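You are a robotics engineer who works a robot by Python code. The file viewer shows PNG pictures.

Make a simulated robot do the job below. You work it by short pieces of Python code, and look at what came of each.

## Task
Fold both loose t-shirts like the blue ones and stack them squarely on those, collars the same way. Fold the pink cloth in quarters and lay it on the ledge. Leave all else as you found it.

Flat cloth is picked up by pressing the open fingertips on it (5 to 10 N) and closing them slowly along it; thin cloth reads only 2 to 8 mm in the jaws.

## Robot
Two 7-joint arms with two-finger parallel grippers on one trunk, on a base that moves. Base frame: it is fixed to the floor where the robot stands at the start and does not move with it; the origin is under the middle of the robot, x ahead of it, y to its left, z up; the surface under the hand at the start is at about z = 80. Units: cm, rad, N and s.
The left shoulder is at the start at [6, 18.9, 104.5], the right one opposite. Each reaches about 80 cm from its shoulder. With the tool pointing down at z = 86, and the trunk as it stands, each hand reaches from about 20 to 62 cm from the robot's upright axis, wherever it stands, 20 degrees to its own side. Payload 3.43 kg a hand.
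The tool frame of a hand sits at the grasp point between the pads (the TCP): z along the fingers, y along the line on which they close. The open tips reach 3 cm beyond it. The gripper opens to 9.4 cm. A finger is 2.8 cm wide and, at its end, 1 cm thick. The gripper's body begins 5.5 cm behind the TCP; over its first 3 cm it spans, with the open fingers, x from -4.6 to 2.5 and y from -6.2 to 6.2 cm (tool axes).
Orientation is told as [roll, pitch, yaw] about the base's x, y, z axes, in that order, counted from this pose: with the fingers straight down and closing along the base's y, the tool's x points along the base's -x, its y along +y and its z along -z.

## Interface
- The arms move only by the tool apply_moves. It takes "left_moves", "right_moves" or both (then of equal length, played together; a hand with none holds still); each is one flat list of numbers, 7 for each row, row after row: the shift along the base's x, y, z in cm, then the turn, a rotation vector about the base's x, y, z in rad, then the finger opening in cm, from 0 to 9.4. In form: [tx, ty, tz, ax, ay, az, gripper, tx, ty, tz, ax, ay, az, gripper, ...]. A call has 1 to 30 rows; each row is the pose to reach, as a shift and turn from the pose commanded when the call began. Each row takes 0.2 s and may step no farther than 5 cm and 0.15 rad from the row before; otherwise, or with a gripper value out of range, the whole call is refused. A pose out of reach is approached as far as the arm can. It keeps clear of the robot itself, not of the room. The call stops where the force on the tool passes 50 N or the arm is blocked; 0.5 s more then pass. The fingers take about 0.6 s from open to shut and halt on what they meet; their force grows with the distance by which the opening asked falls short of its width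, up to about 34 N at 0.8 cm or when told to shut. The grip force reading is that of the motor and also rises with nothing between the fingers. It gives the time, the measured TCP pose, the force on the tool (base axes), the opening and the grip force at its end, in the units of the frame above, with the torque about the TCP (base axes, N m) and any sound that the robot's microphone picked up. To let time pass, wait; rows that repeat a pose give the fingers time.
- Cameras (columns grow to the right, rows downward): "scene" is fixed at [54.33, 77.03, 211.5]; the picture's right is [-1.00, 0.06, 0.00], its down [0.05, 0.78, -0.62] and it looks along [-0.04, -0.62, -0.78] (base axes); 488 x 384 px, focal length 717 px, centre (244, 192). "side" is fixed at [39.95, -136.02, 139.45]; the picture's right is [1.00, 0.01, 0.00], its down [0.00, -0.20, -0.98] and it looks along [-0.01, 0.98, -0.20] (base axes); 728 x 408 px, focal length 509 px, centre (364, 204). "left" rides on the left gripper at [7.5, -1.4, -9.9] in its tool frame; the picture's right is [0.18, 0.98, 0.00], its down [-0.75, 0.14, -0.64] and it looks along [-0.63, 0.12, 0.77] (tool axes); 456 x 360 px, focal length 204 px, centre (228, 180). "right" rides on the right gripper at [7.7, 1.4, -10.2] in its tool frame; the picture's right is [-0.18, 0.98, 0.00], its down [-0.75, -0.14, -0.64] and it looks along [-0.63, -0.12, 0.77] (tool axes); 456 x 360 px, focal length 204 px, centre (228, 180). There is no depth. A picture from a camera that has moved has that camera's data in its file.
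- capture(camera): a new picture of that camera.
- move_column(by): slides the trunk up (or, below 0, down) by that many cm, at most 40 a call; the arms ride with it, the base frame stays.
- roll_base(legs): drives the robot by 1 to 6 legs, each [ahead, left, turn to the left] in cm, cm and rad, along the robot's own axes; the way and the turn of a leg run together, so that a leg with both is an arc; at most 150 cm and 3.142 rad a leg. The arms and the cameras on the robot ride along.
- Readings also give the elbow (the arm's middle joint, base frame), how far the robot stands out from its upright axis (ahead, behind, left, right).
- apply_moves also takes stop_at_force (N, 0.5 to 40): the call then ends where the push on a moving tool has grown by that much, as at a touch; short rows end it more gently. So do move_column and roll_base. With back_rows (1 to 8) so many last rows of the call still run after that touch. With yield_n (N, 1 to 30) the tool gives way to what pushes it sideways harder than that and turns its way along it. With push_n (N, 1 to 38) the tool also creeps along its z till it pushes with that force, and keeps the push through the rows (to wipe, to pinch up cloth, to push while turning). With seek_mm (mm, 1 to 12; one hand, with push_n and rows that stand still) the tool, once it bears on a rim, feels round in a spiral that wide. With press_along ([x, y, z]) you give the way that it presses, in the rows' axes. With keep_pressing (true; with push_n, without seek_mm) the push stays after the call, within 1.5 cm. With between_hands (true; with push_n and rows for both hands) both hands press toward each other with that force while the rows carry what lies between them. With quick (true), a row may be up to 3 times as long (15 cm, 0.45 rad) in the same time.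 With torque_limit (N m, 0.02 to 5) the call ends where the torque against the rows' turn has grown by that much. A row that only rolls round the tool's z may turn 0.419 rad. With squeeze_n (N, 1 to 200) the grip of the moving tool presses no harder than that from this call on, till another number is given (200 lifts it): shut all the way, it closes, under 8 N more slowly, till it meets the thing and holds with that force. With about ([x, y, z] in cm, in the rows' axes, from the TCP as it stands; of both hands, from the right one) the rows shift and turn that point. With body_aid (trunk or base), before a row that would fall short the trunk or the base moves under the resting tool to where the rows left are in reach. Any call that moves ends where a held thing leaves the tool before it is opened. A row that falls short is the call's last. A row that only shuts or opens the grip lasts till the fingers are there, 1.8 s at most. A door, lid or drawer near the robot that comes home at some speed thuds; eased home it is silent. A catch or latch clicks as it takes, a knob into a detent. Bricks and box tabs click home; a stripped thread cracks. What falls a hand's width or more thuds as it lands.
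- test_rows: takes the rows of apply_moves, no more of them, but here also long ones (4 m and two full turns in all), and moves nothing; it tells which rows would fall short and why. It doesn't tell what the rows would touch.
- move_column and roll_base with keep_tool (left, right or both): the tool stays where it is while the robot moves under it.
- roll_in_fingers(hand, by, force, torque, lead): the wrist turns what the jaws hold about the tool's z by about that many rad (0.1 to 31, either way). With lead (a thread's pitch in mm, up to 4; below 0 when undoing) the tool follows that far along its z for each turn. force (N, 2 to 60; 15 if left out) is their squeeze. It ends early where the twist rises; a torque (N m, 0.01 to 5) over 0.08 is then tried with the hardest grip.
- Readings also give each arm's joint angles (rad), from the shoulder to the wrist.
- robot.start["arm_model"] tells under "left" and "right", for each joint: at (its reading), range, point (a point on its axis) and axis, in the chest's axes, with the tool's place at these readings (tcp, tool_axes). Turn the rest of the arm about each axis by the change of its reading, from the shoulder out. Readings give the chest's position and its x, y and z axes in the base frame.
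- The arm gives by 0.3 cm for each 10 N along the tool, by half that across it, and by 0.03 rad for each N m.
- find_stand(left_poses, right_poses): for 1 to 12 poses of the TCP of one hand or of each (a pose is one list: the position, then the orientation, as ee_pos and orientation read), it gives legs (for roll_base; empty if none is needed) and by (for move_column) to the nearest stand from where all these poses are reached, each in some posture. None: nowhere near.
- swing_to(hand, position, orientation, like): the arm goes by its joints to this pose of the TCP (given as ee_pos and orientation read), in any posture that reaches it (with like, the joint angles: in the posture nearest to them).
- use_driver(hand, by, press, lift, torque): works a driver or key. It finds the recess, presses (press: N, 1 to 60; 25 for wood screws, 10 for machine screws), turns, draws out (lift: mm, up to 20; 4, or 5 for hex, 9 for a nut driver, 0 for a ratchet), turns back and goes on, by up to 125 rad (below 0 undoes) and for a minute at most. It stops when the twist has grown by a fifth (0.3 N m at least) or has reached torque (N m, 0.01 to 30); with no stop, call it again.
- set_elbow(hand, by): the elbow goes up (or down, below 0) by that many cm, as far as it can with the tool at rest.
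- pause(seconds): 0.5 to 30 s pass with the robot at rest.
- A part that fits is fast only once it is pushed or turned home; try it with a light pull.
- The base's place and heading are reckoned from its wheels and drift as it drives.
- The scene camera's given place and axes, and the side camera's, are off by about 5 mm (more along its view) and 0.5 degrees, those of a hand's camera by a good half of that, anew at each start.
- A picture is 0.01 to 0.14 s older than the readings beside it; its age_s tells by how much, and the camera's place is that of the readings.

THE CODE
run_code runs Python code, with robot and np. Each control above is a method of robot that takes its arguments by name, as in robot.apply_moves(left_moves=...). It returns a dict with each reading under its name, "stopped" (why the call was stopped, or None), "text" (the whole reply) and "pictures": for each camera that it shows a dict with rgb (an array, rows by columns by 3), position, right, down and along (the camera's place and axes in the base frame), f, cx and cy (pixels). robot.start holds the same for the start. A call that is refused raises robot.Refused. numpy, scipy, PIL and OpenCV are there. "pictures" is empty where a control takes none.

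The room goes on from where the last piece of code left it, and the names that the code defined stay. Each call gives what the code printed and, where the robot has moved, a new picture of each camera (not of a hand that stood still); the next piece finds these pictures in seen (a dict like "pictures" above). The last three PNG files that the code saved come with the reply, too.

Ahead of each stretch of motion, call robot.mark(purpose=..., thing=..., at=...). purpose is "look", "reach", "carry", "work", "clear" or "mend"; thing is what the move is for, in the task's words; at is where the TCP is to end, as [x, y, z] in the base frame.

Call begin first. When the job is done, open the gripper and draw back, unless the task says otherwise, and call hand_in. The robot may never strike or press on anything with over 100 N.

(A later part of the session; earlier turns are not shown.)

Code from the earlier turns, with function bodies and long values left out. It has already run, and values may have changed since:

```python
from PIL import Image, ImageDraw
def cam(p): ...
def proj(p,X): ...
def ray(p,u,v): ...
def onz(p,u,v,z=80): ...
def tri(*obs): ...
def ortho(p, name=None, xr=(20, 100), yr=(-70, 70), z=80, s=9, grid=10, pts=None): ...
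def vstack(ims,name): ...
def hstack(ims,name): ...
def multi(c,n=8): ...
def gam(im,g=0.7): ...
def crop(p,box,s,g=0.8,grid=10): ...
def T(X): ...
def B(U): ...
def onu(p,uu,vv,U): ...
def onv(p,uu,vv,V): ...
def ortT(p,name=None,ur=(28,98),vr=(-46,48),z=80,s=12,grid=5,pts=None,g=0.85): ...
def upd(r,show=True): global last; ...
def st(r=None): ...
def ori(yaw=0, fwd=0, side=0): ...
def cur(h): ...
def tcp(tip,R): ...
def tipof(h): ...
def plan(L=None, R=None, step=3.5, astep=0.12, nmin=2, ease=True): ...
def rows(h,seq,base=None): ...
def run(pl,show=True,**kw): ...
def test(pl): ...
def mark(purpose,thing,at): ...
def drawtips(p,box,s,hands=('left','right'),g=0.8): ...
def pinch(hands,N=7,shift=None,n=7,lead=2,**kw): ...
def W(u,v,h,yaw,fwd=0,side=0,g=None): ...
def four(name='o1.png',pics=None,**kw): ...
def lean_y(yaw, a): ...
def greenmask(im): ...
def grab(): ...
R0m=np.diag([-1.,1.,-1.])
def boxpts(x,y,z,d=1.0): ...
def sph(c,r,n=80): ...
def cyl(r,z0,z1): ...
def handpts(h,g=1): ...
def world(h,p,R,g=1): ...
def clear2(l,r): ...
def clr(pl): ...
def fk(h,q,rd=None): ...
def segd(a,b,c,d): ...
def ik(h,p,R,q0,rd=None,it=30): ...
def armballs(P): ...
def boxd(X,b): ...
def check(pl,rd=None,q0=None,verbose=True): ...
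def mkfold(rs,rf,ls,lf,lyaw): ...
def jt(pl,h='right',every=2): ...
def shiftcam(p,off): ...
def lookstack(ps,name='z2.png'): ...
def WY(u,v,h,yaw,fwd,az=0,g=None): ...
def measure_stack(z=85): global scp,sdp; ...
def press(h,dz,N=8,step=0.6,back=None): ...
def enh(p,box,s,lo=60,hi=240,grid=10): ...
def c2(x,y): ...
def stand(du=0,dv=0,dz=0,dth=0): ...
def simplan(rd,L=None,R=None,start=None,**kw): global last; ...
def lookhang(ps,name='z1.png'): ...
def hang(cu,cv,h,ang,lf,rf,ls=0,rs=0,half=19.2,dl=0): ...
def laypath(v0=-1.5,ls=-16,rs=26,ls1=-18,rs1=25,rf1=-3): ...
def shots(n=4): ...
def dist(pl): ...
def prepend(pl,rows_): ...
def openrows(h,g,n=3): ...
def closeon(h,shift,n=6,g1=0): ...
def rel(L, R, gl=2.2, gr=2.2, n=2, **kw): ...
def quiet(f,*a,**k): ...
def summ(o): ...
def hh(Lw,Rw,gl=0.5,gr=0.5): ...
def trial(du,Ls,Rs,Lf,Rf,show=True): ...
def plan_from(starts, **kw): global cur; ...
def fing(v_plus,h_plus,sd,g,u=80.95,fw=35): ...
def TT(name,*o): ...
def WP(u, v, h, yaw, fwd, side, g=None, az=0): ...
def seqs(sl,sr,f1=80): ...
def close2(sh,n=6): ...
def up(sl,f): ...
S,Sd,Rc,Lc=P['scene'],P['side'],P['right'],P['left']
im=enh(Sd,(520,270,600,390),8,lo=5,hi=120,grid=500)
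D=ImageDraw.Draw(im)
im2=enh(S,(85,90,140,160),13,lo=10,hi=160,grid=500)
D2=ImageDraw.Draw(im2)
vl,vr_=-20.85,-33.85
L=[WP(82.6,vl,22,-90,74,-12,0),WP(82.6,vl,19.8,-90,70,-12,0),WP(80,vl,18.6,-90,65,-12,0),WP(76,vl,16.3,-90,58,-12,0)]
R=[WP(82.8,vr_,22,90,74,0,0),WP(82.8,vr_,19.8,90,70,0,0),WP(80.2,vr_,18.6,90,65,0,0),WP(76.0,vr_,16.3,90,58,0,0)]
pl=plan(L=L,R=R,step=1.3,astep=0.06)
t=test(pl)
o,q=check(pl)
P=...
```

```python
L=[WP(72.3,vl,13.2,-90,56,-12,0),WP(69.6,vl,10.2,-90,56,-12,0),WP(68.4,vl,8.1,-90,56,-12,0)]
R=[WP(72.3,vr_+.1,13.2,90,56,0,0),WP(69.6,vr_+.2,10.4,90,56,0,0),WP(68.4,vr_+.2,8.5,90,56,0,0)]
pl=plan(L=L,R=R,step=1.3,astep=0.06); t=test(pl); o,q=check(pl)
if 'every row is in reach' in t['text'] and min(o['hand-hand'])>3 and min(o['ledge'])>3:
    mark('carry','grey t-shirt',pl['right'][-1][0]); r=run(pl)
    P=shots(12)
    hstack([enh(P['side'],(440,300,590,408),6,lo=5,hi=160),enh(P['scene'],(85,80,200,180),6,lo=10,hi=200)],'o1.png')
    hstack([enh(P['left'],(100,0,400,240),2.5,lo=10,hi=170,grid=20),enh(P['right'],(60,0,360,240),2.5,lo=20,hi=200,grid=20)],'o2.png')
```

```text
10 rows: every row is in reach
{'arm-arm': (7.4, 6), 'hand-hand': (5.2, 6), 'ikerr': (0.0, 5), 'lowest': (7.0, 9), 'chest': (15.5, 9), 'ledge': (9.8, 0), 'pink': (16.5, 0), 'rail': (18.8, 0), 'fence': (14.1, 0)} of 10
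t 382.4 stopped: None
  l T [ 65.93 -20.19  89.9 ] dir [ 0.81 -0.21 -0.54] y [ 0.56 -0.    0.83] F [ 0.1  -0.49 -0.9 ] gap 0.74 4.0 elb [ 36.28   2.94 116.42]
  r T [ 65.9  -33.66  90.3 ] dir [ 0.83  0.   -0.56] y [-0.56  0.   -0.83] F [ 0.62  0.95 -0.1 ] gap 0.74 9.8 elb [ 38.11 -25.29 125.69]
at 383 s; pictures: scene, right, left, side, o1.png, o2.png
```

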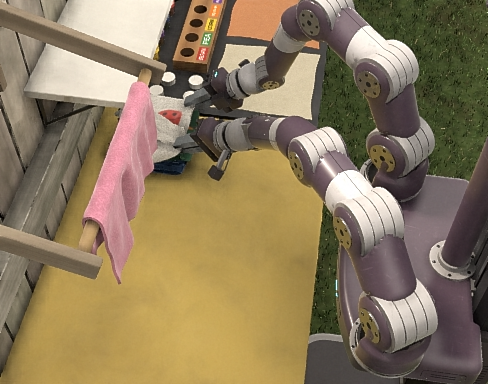

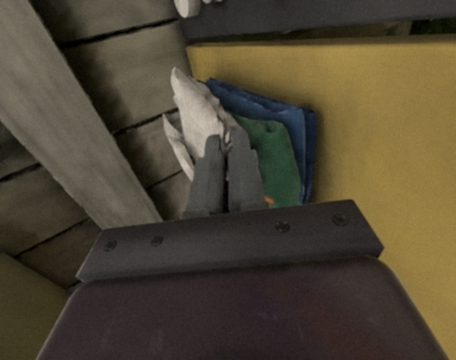

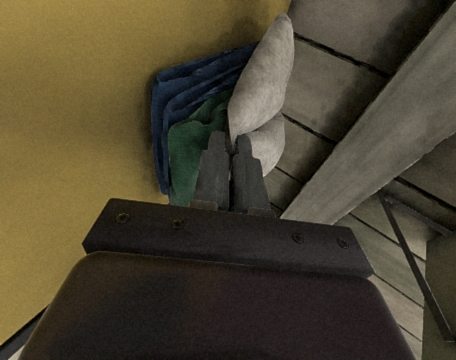

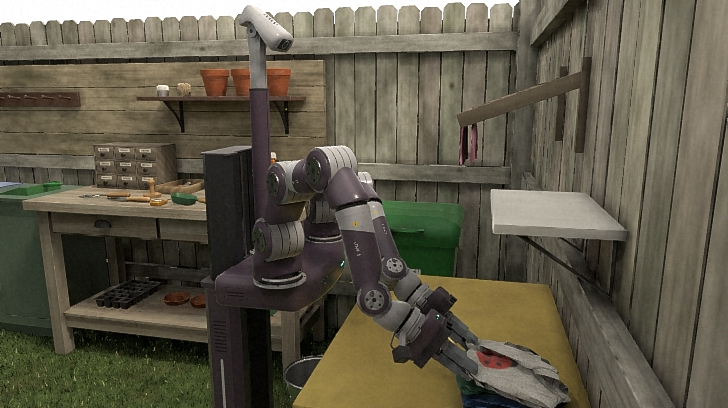

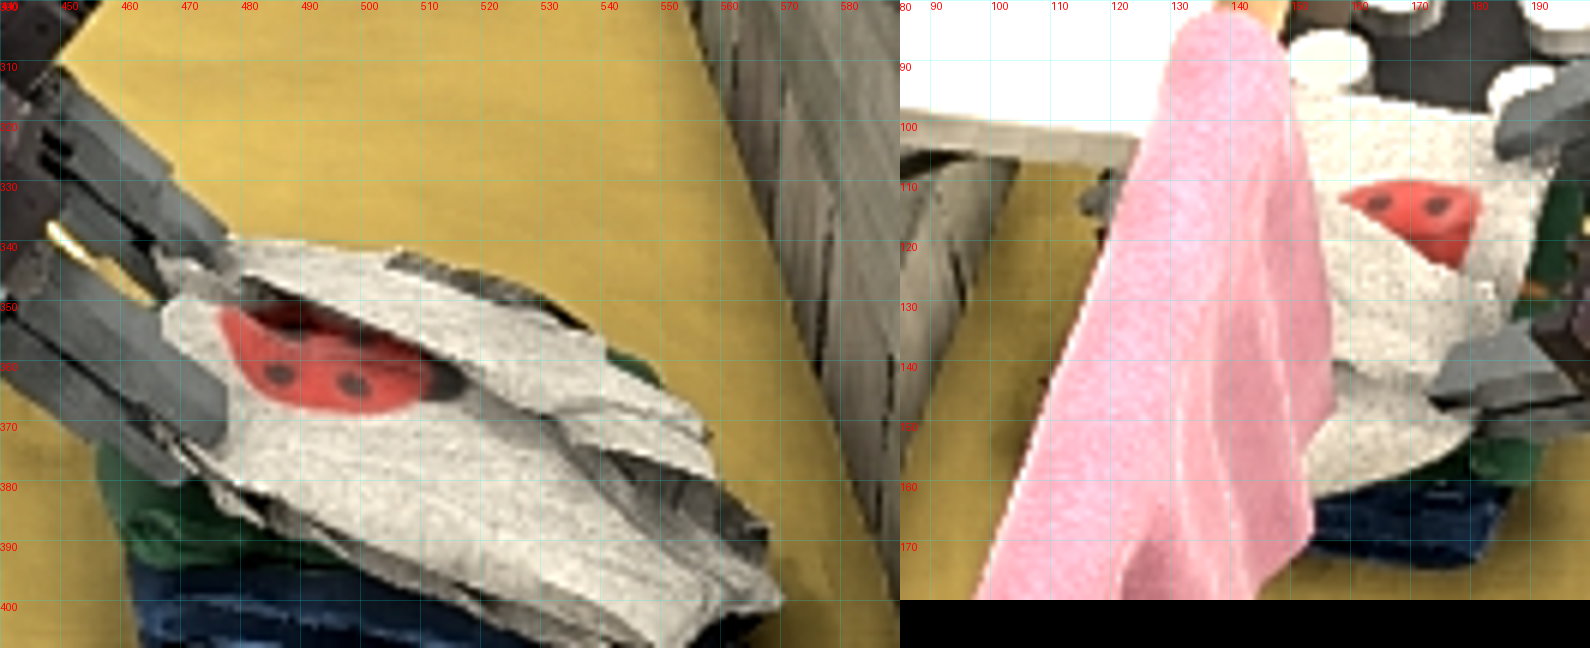

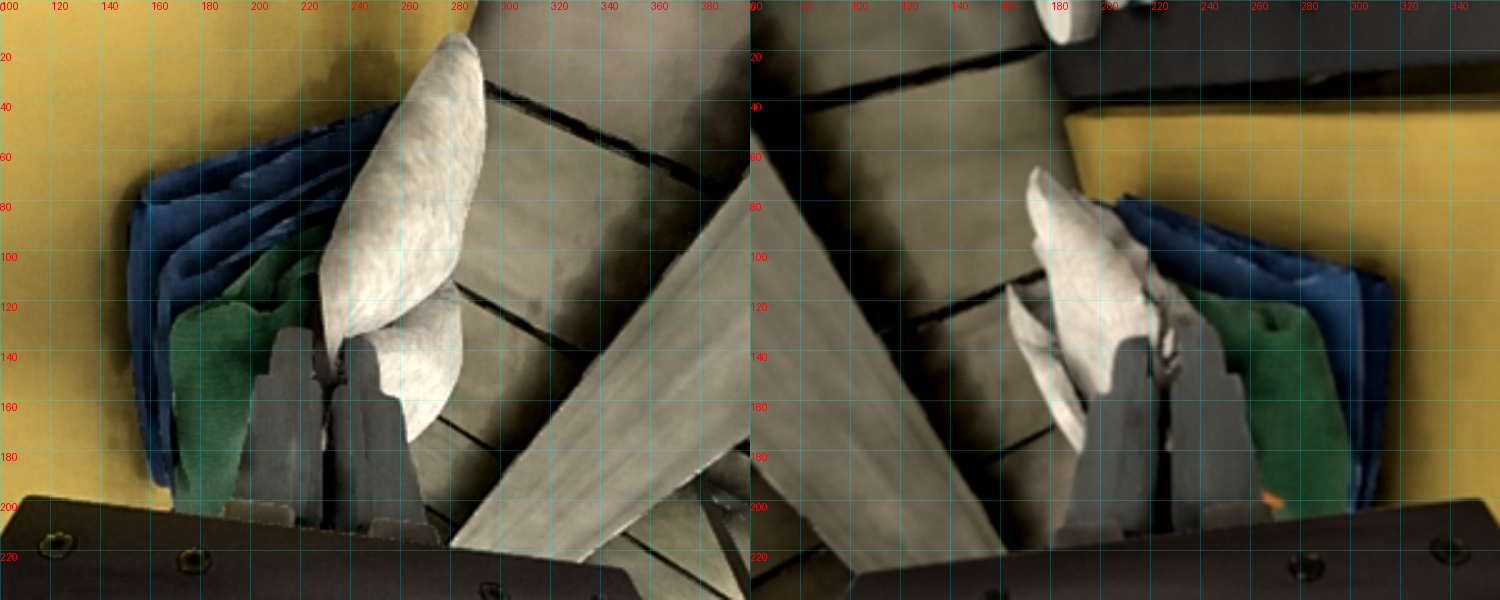

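```python
S,Sd,Rc,Lc=P['scene'],P['side'],P['right'],P['left']
four(pics=P,ur=(60,92),vr=(-42,-12),z=88,s=16)
enh(Sd,(490,330,580,408),11,lo=5,hi=170,grid=10).save('o2.png')
TT('-v shoulder',(Rc,175,68),(Sd,549,408))
TT('-v collar',(Rc,174,96),(Sd,570,400))
TT('+v collar',(Rc,163,115),(Sd,558,375))
TT('+v collar2',(Rc,163,115),(Sd,567,389))
TT('collar scene',(S,115,114),(Sd,567,389))
TT('collar scene',(S,115,114),(Sd,558,375))
TT('spot1',(S,174.5,114),(Sd,486.5,362)); TT('spot2',(S,165,113.7),(Sd,499,364))
```

```text
-v shoulder [ 81.8 -37.6  85.9] [0.09, 0.09]
-v collar [ 85.9 -33.8  85.8] [0.17, 0.17]
+v collar [ 83.8 -32.5  89.2] [0.35, 0.35]
+v collar2 [ 85.4 -32.4  87.8] [0.76, 0.76]
collar scene [ 86.  -30.9  86.1] [0.19, 0.19]
collar scene [ 84.9 -29.   87.9] [0.57, 0.57]
spot1 [ 70.9 -30.   89.3] [0.06, 0.06]
spot2 [ 73.2 -30.   89.1] [0.08, 0.08]
at 383 s; pictures: o1.png, o2.png
```

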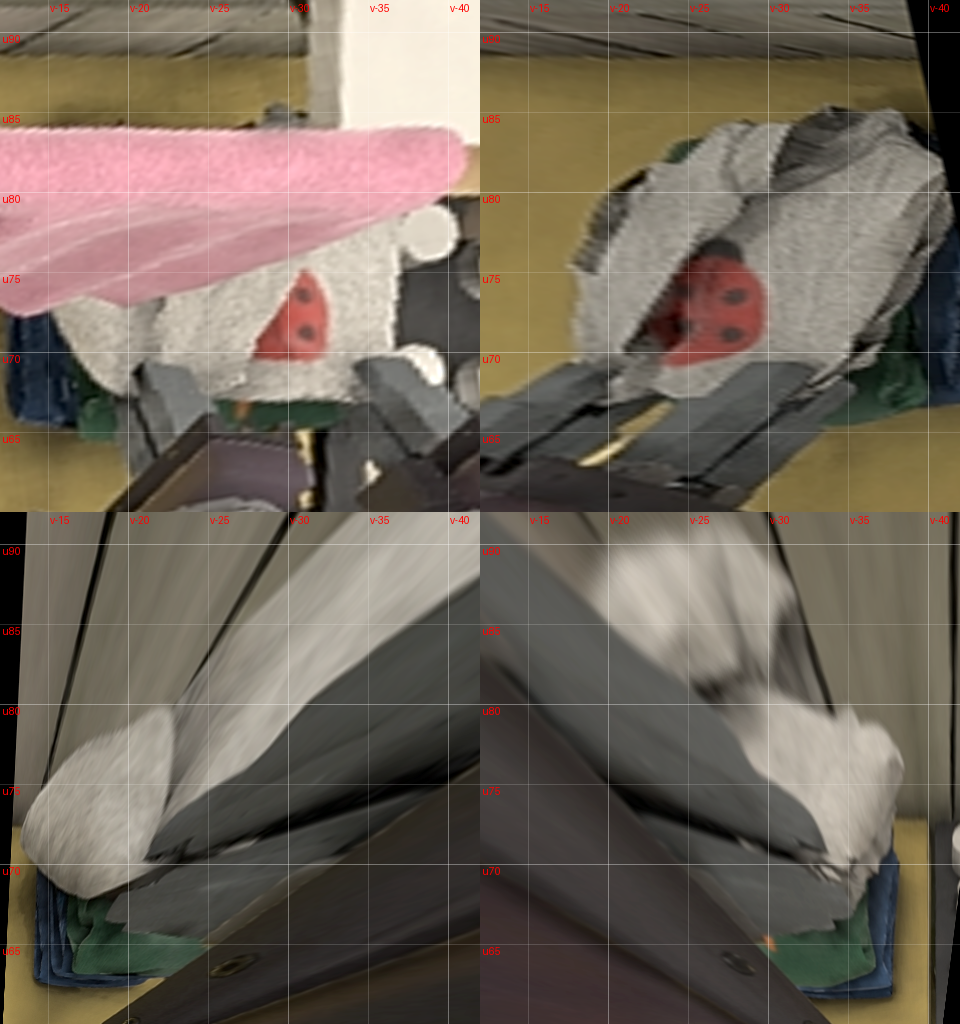

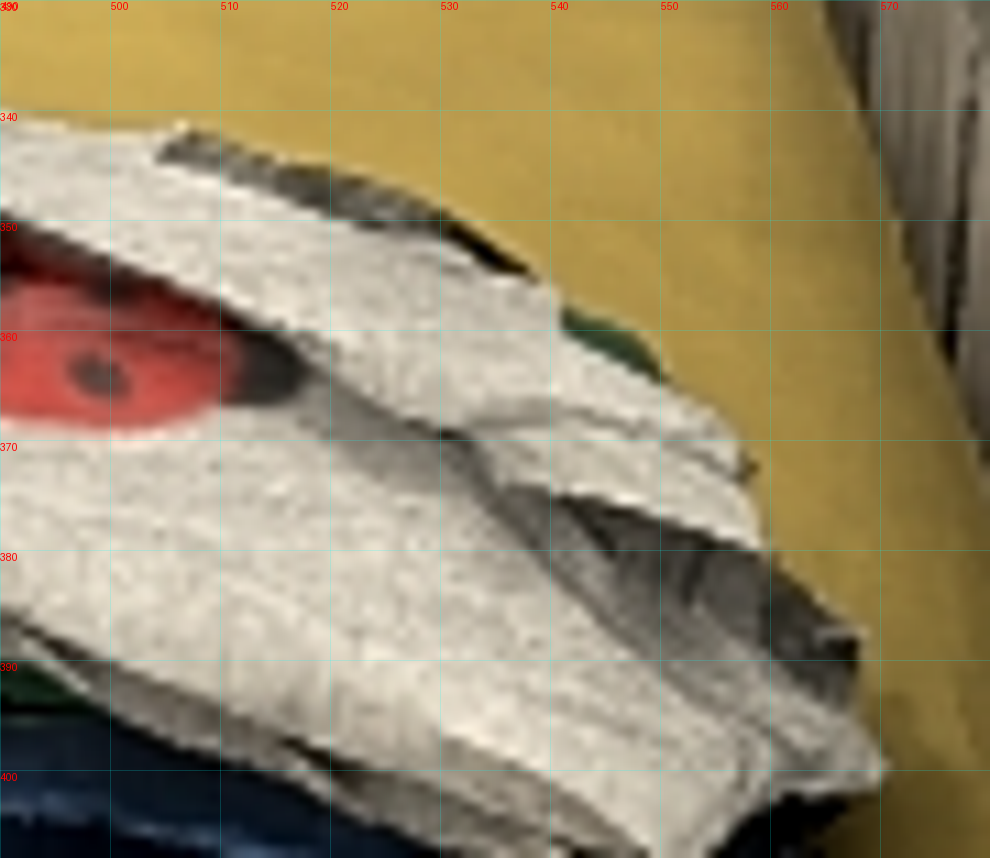

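```python
L=[WP(66.0,vl+.3,8.6,-90,56,-12,2.6),WP(63,vl+1.2,10,-90,54,-13,2.6),WP(58,-13,15,-85,35,-20,3),WP(56,-6,17,-80,20,-28,3)]
R=[WP(66.0,vr_+.2,9.0,90,56,0,2.6),WP(63,vr_+.2,10.5,90,54,0,2.6),WP(63,-31,16,55,40,2,3.4),WP(68,-27,17,10,30,4,3.6)]
pl=rel(L,R,gl=2.6,gr=2.6,n=2,step=2.6,astep=0.12); t=test(pl); o,q=check(pl); jt(pl,'right',2); jt(pl,'left',3)
```

```text
18 rows: every row is in reach
{'arm-arm': (7.5, 0), 'hand-hand': (5.3, 0), 'ikerr': (0.0, 17), 'lowest': (6.2, 0), 'chest': (11.5, 4), 'ledge': (7.0, 17), 'pink': (9.4, 17), 'rail': (14.7, 17), 'fence': (20.6, 0)} of 18
0 [ 0.65  0.43  0.64  1.68 -0.91 -0.69 -1.2 ] 0.0 [ 38. -26. 126.]
2 [ 0.68  0.4   0.65  1.72 -0.91 -0.71 -1.22] 0.0 [ 38. -26. 126.]
4 [ 0.75  0.28  0.64  1.86 -1.   -0.7  -1.18] 0.0 [ 35. -25. 129.]
6 [ 0.71  0.26  0.49  1.94 -1.13 -0.56 -0.78] 0.0 [ 34. -23. 131.]
8 [ 0.66  0.29  0.28  2.02 -1.38 -0.45 -0.27] 0.0 [ 33. -22. 133.]
10 [ 0.62  0.35  0.09  2.08 -1.68 -0.4   0.27] 0.0 [ 33. -21. 134.]
12 [ 0.56  0.4  -0.02  2.1  -1.9  -0.37  0.77] 0.0 [ 33. -20. 135.]
14 [ 0.5   0.47 -0.11  2.06 -2.18 -0.37  1.33] 0.0 [ 34. -20. 134.]
16 [ 0.45  0.53 -0.16  1.98 -2.41 -0.43  1.83] 0.0 [ 36. -19. 134.]
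17 [ 0.44  0.55 -0.17  1.95 -2.45 -0.44  1.94] 0.0 [ 36. -19. 134.]
0 [-0.97  0.84  0.57  0.88 -1.59  0.58  0.6 ] 0.0 [ 36.   3. 116.]
3 [-1.02  0.7   0.66  0.97 -1.61  0.6   0.68] 0.0 [ 34.   3. 119.]
6 [-1.01  0.42  0.72  1.23 -1.51  0.47  0.67] 0.0 [ 32.   7. 125.]
9 [-0.91  0.29  0.57  1.52 -1.24  0.26  0.45] 0.0 [ 32.  11. 130.]
12 [-0.81  0.42  0.09  1.92 -0.78  0.09  0.01] 0.0 [ 32.  13. 133.]
15 [-0.69  0.49 -0.18  2.13  0.81  0.16 -1.58] 0.0 [ 32.  16. 135.]
17 [-0.63  0.47 -0.17  2.14  0.98  0.25 -1.76] 0.0 [ 33.  17. 135.]
at 383 s; pictures: scene, side
```

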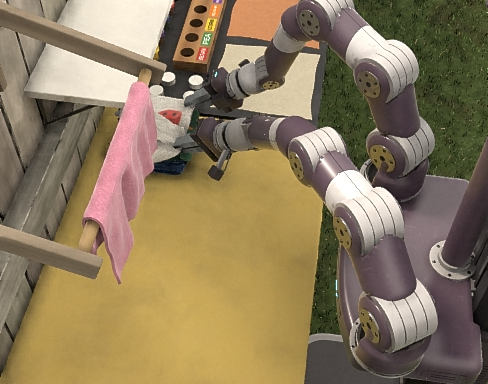

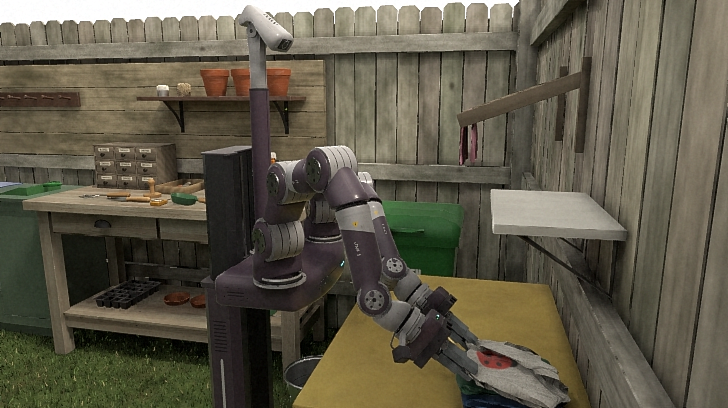

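```python
CAMT={'left':(np.array([7.5,-1.4,-9.9]),np.array([[0.18,0.98,0],[-0.75,0.14,-0.64],[-0.63,0.12,0.77]])),'right':(np.array([7.7,1.4,-10.2]),np.array([[-0.18,0.98,0],[-0.75,-0.14,-0.64],[-0.63,-0.12,0.77]]))}
def hview(h,w,pts):
    p,R=w[0],w[1]; c,A=CAMT[h]; o=p+R.apply(c@R0m); Aw=R.apply(A@R0m); d=(np.array(pts,float)-o)@Aw.T
    return np.c_[228+204*d[:,0]/d[:,2],180+204*d[:,1]/d[:,2]].round(0),o.round(1)
pts=[(66,-19,88),(86,-19,86),(86,-35,86),(66,-35,88),(80,-26,90)]
for w in [WP(60,-9,17,-70,25,-28),WP(62,-8,18,-70,28,-30),WP(62,-10,19,-75,28,-25),WP(58,-9,17,-60,25,-30)]:
    uv,o=hview('left',w,pts); print(uv.tolist(),o)
for w in [WP(68,-27,17,10,30,4),WP(70,-26,16,0,35,2),WP(72,-25,15,-10,40,0)]:
    uv,o=hview('right',w,pts); print(uv.tolist(),o)
```

```text
[[224.0, 119.0], [317.0, 123.0], [266.0, 156.0], [191.0, 161.0], [273.0, 156.0]] [ 53.    2.9 103. ]
[[206.0, 110.0], [304.0, 110.0], [256.0, 144.0], [179.0, 152.0], [261.0, 144.0]] [ 54.9   4.1 103.2]
[[207.0, 105.0], [306.0, 102.0], [260.0, 146.0], [183.0, 158.0], [266.0, 142.0]] [ 55.    1.7 105.3]
[[233.0, 119.0], [314.0, 136.0], [259.0, 158.0], [188.0, 152.0], [269.0, 160.0]] [ 50.    2.5 102.5]
[[318.0, 33.0], [266.0, 140.0], [175.0, 144.0], [121.0, 37.0], [229.0, 144.0]] [ 54.6 -27.9 104.6]
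[[312.0, -15.0], [275.0, 122.0], [180.0, 141.0], [81.0, 42.0], [232.0, 135.0]] [ 56.1 -25.1 102.5]
[[280.0, -69.0], [279.0, 104.0], [180.0, 139.0], [34.0, 66.0], [229.0, 129.0]] [ 57.9 -22.3 100.5]
at 383 s; pictures: none, as the robot has not moved
```

```python
L=[WP(66.0,vl+.3,8.6,-90,56,-12,2.6),WP(63,vl+1.2,10,-90,54,-13,2.6),WP(61,-14,15,-82,42,-22,2.6),WP(62.5,-9,19,-72,32,-32,2.6)]
R=[WP(66.0,vr_+.2,9.0,90,56,0,2.6),WP(63,vr_+.2,10.5,90,54,0,2.6),WP(63.5,-31,16,50,42,2,3.4),WP(69,-26,17,0,32,3,3.6)]
pl=rel(L,R,gl=2.6,gr=2.6,n=2,step=2.6,astep=0.12); t=test(pl); o,q=check(pl)
if 'every row is in reach' in t['text'] and min(o['hand-hand'])>3 and min(o['ledge'])>3:
    mark('clear','grey t-shirt',pl['right'][-1][0]); r=run(pl)
    P=shots(12)
    hstack([enh(P['side'],(440,300,590,408),6,lo=5,hi=160),enh(P['scene'],(85,80,200,180),6,lo=10,hi=220)],'o1.png')
    enh(P['left'],(150,50,340,200),5.5,lo=10,hi=170).save('o2.png'); enh(P['right'],(90,0,340,190),4.5,lo=20,hi=200).save('o3.png')
```

```text
19 rows: every row is in reach
{'arm-arm': (7.5, 0), 'hand-hand': (5.3, 0), 'ikerr': (0.0, 15), 'lowest': (6.2, 0), 'chest': (11.6, 4), 'ledge': (7.0, 18), 'pink': (7.5, 18), 'rail': (13.0, 18), 'fence': (20.2, 18)} of 19
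t 392.5 stopped: None
  l T [ 61.17  -7.4  101.23] dir [ 0.45 -0.52 -0.73] y [0.9  0.26 0.36] F [ 0.07 -0.8  -0.5 ] gap 2.65 0.1 elb [ 34.68  15.78 133.5 ]
  r T [ 67.43 -26.14  99.61] dir [ 0.52  0.05 -0.85] y [-0.03  1.    0.04] F [-0.44  0.62  0.2 ] gap 3.55 0.1 elb [ 36.7  -18.68 133.89]
at 393 s; pictures: scene, right, left, side, o1.png, o2.png, o3.png
```

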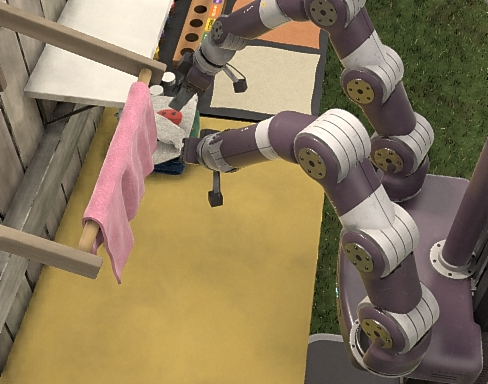

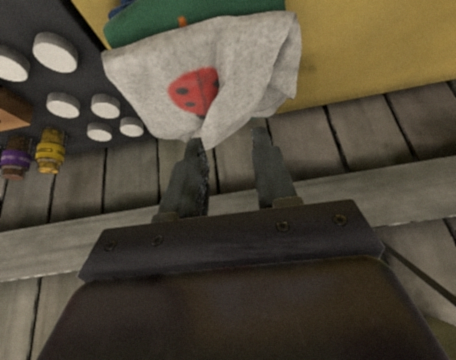

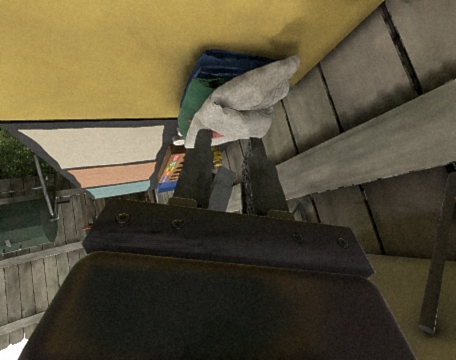

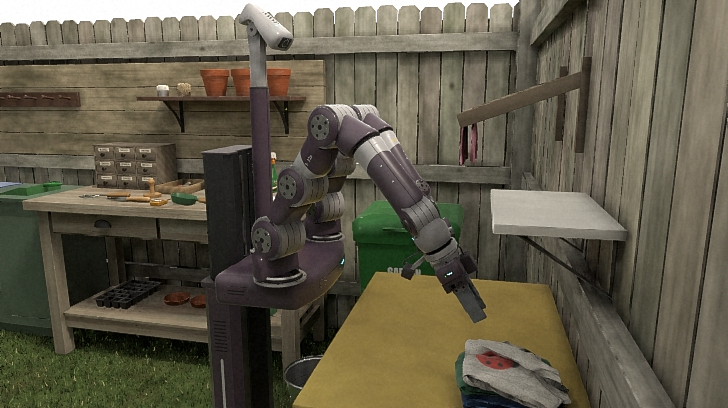

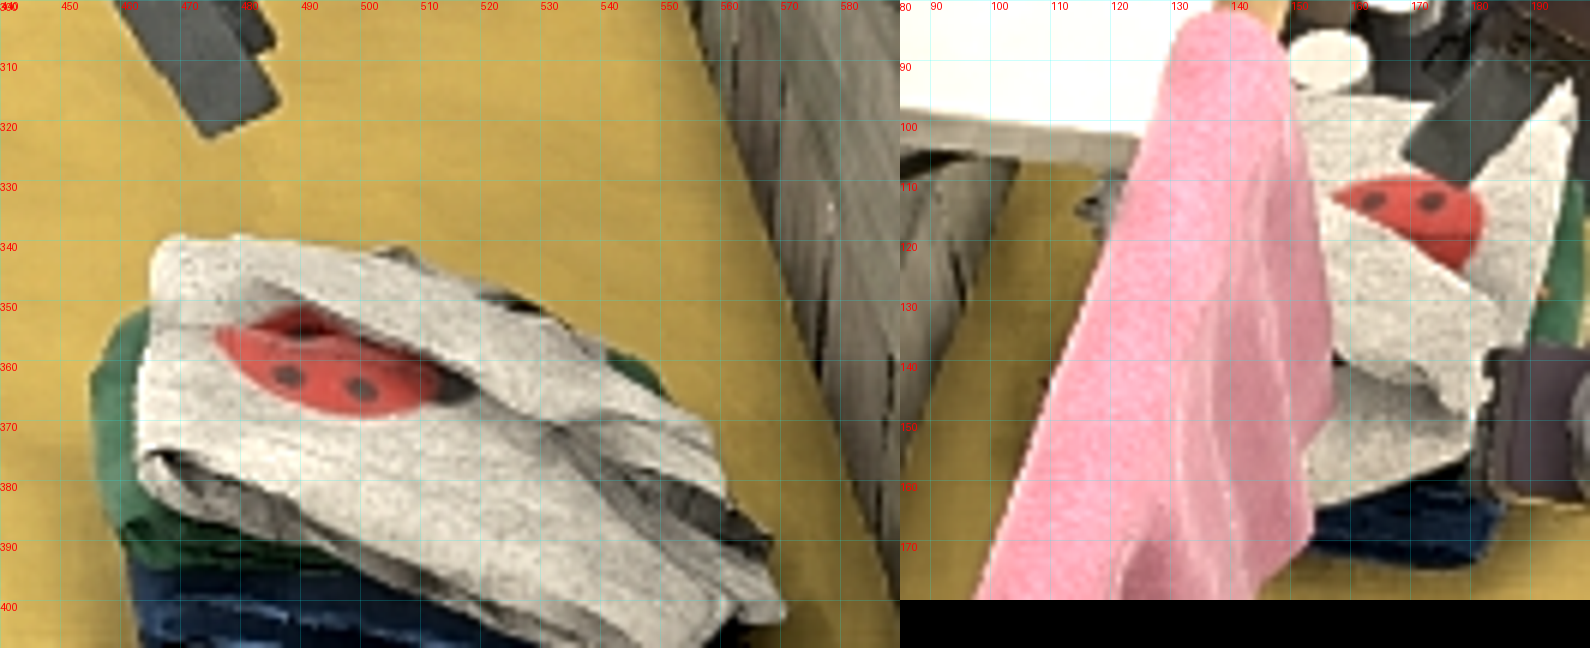

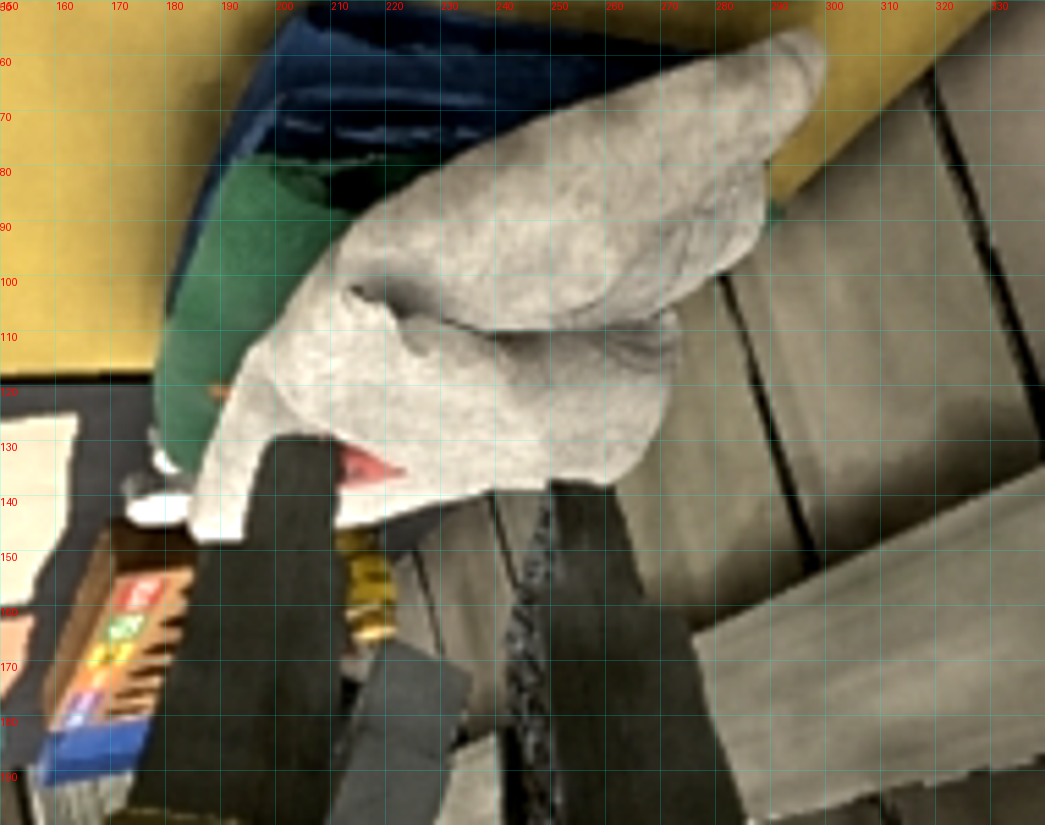

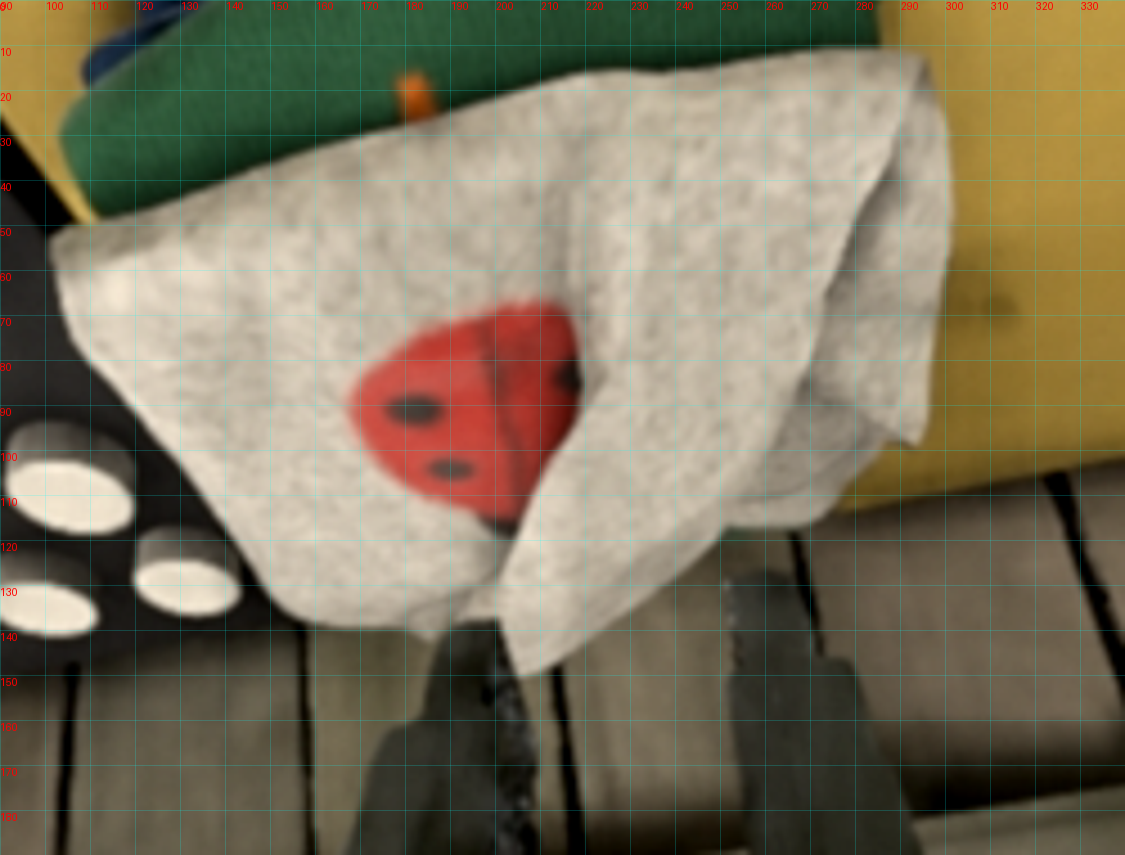

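```python
S,Sd,Rc,Lc=P['scene'],P['side'],P['right'],P['left']
four(pics=P,ur=(60,92),vr=(-42,-12),z=88.5,s=16)
TT('-v fold corner',(Rc,102,54),(Sd,464,377),(S,196,95))
TT('+v fold corner',(Rc,295,13),(Lc,211,98),(S,179,151))
TT('+v hem corner',(Rc,294,98),(Lc,299,58))
TT('+v collar tip',(Rc,205,150),(Sd,561,383))
TT('+v collar tip',(Rc,205,150),(Sd,557,371))
TT('+v collar tip',(Rc,205,150),(Sd,539,379))
TT('+v collar tip',(Rc,205,150),(Lc,262,137))
TT('edge pt',(Rc,252,117),(Lc,271,108))
TT('edge pt',(Rc,268,85),(Lc,240,110))
TT('edge pt',(Rc,268,85),(S,158,139))
TT('edge pt',(Rc,279,50),(S,172,143),(Lc,222,108))
TT('sleeve tip',(Rc,273,115),(Lc,288,92))
TT('green collar +v',(Lc,291,88),(Sd,547,362))
TT('spot1',(S,173.5,113.5),(Sd,488,362.5),(Rc,182,91)); TT('spot2',(S,164,113.3),(Sd,500,364.5),(Rc,190,104))
def epi(pa,pxs,pb,box,s,name,zs=np.arange(85,93.1,1),**kw):
    im=enh(pb,box,s,**kw); D=ImageDraw.Draw(im); cols=['red','yellow','cyan','lime','orange','magenta','white']
    for px,col in zip(pxs,cols):
        for z in zs:
            X=onz(pa,*px,z); uv=proj(pb,X); c=((uv[0]-box[0])*s,(uv[1]-box[1])*s); D.ellipse([c[0]-3,c[1]-3,c[0]+3,c[1]+3],outline=col); D.text((c[0]+4,c[1]),f'{z:g}',fill=col)
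    im.save(name)
pxs=[(268,85),(260,104),(251,118),(230,135),(205,150),(210,110)]
epi(Rc,pxs,Sd,(470,325,580,408),9,'o2.png',zs=np.arange(86,92.1,1),lo=5,hi=170,grid=500)
epi(Rc,pxs,Lc,(195,70,315,160),8,'o3.png',zs=np.arange(86,92.1,1),lo=10,hi=190,grid=500)
```

```text
-v fold corner [ 66.7 -35.6  89. ] [1.29, 0.26, 1.31]
+v fold corner [ 67.5 -19.3  88.2] [0.49, 0.3, 0.23]
+v hem corner [ 82.7 -15.5  83.6] [0.07, 0.07]
+v collar tip [ 84.9 -30.9  87.7] [0.59, 0.59]
+v collar tip [ 83.8 -30.4  89.1] [0.13, 0.13]
+v collar tip [ 81.4 -30.7  88.8] [1.44, 1.44]
+v collar tip [ 83.2 -30.3  89.8] [0.41, 0.41]
edge pt [ 80.6 -22.6  87.5] [0.44, 0.44]
edge pt [ 73.1 -21.1  88.9] [0.15, 0.15]
edge pt [ 72.8 -21.3  89.2] [0.22, 0.22]
edge pt [ 69.4 -20.5  89.1] [0.39, 0.3, 0.29]
sleeve tip [ 82.3 -19.3  86.5] [0.31, 0.31]
green collar +v [ 83.8 -19.7  85.5] [0.26, 0.26]
spot1 [ 71.1 -29.9  89.2] [0.25, 0.12, 0.25]
spot2 [ 73.4 -29.8  89. ] [0.27, 0.11, 0.29]
at 393 s; pictures: o1.png, o2.png, o3.png
```

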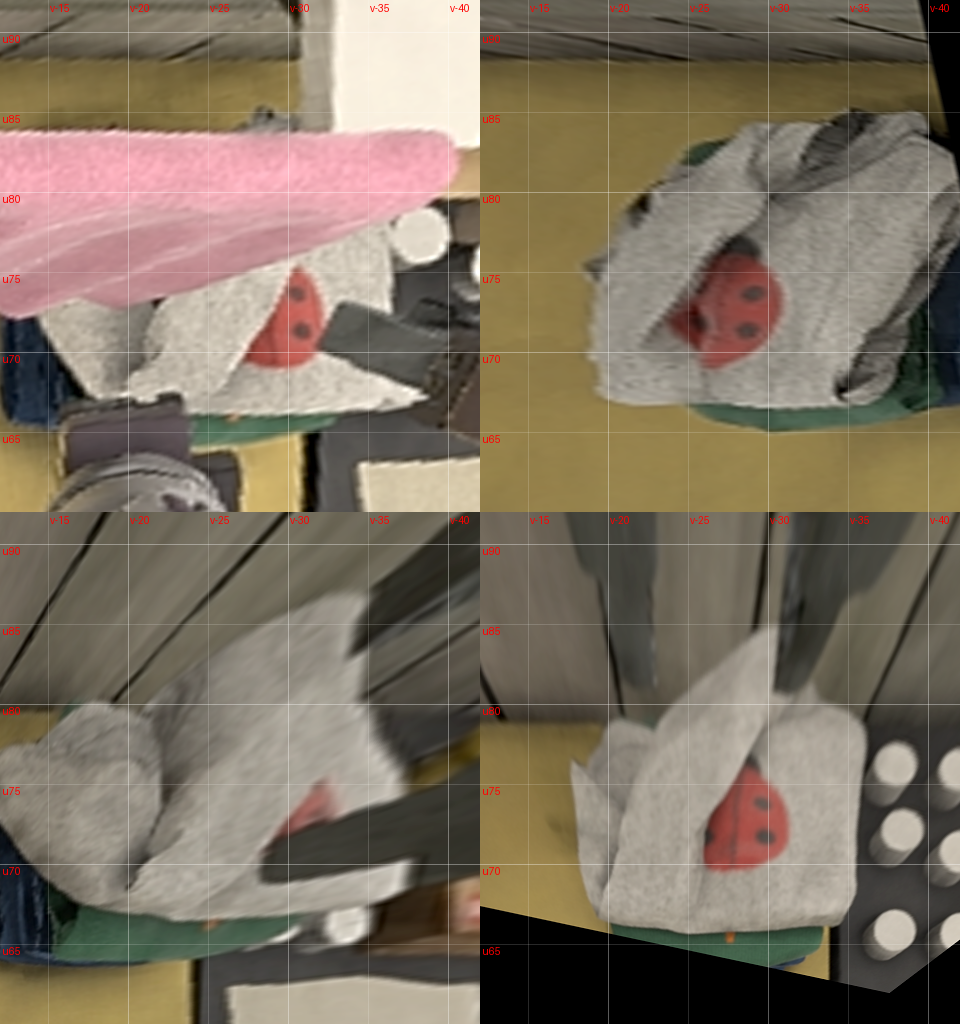

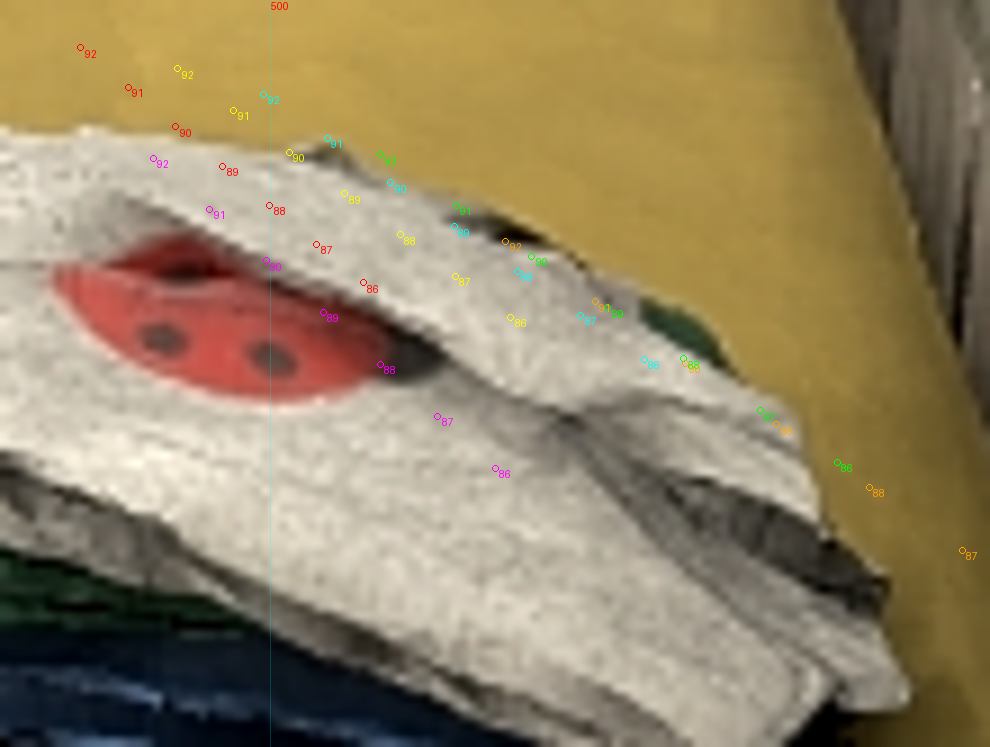

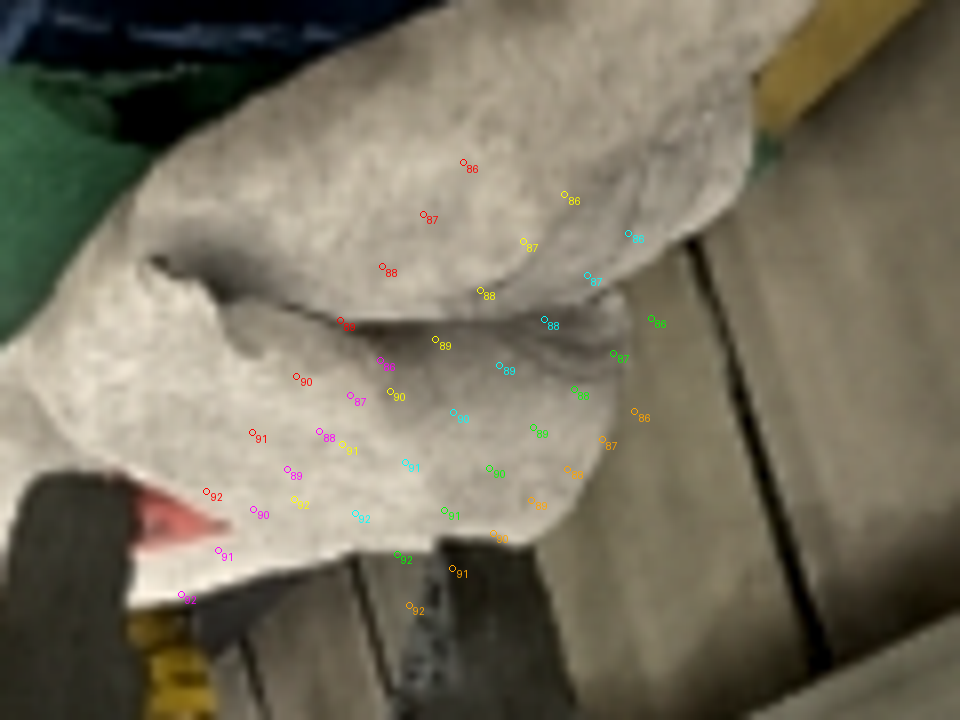

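```python
R=[W(75,-24.6,14.3,-6,35,2,3.8),W(78.6,-23.7,11.6,-10,35,2,3.8)]
pl=plan(R=R,step=2.2); t=test(pl); o,q=check(pl); jt(pl)
pl2=plan(R=R+[W(80.1,-23.8,7.4,-10,33,2,3.8),W(80.6,-21,10,-4,35,2,0),W(81.3,-17,9,3,35,2,0)],step=2.2); t2=test(pl2); check(pl2)
if 'every row is in reach' in t['text'] and min(o['hand-hand'])>3 and min(o['ledge'])>3:
    mark('mend','grey t-shirt',pl['right'][-1][0]); r=run(pl)
    P=shots(12)
    enh(P['side'],(440,300,590,408),6,lo=5,hi=160).save('o1.png')
    enh(P['left'],(150,50,340,200),5.5,lo=10,hi=170).save('o2.png'); enh(P['right'],(50,0,400,220),3,lo=20,hi=200,grid=20).save('o3.png')
```

```text
7 rows: every row is in reach
{'arm-arm': (12.2, 6), 'hand-hand': (8.9, 6), 'ikerr': (0.0, 6), 'lowest': (10.5, 6), 'chest': (25.0, 0), 'ledge': (3.1, 5), 'pink': (26.8, 6), 'rail': (22.0, 6), 'fence': (10.4, 6)} of 7
0 [ 0.39  0.58 -0.16  1.94 -2.38 -0.37  2.1 ] 0.0 [ 37. -19. 133.]
2 [ 0.34  0.67 -0.16  1.86 -2.34 -0.31  2.15] 0.0 [ 40. -19. 132.]
4 [ 0.3   0.77 -0.16  1.76 -2.34 -0.28  2.25] 0.0 [ 42. -19. 129.]
6 [ 0.28  0.85 -0.17  1.67 -2.38 -0.27  2.36] 0.0 [ 44. -19. 128.]
12 rows: every row is in reach
{'arm-arm': (6.4, 11), 'hand-hand': (6.4, 11), 'ikerr': (0.0, 0), 'lowest': (6.9, 7), 'chest': (25.1, 0), 'ledge': (2.8, 9), 'pink': (21.6, 11), 'rail': (18.1, 11), 'fence': (8.0, 11)} of 12
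t 394.5 stopped: None
  l T [ 61.15  -7.38 101.27] dir [ 0.45 -0.52 -0.72] y [0.89 0.26 0.36] F [-0.05 -0.73 -0.6 ] gap 2.65 0.0 elb [ 34.59  15.75 133.48]
  r T [ 76.82 -23.75  94.15] dir [ 0.57  0.03 -0.82] y [0.13 0.98 0.13] F [-0.52  0.5  -0.2 ] gap 3.86 0.0 elb [ 44.1  -18.41 127.81]
at 395 s; pictures: scene, right, side, o1.png, o2.png, o3.png
```

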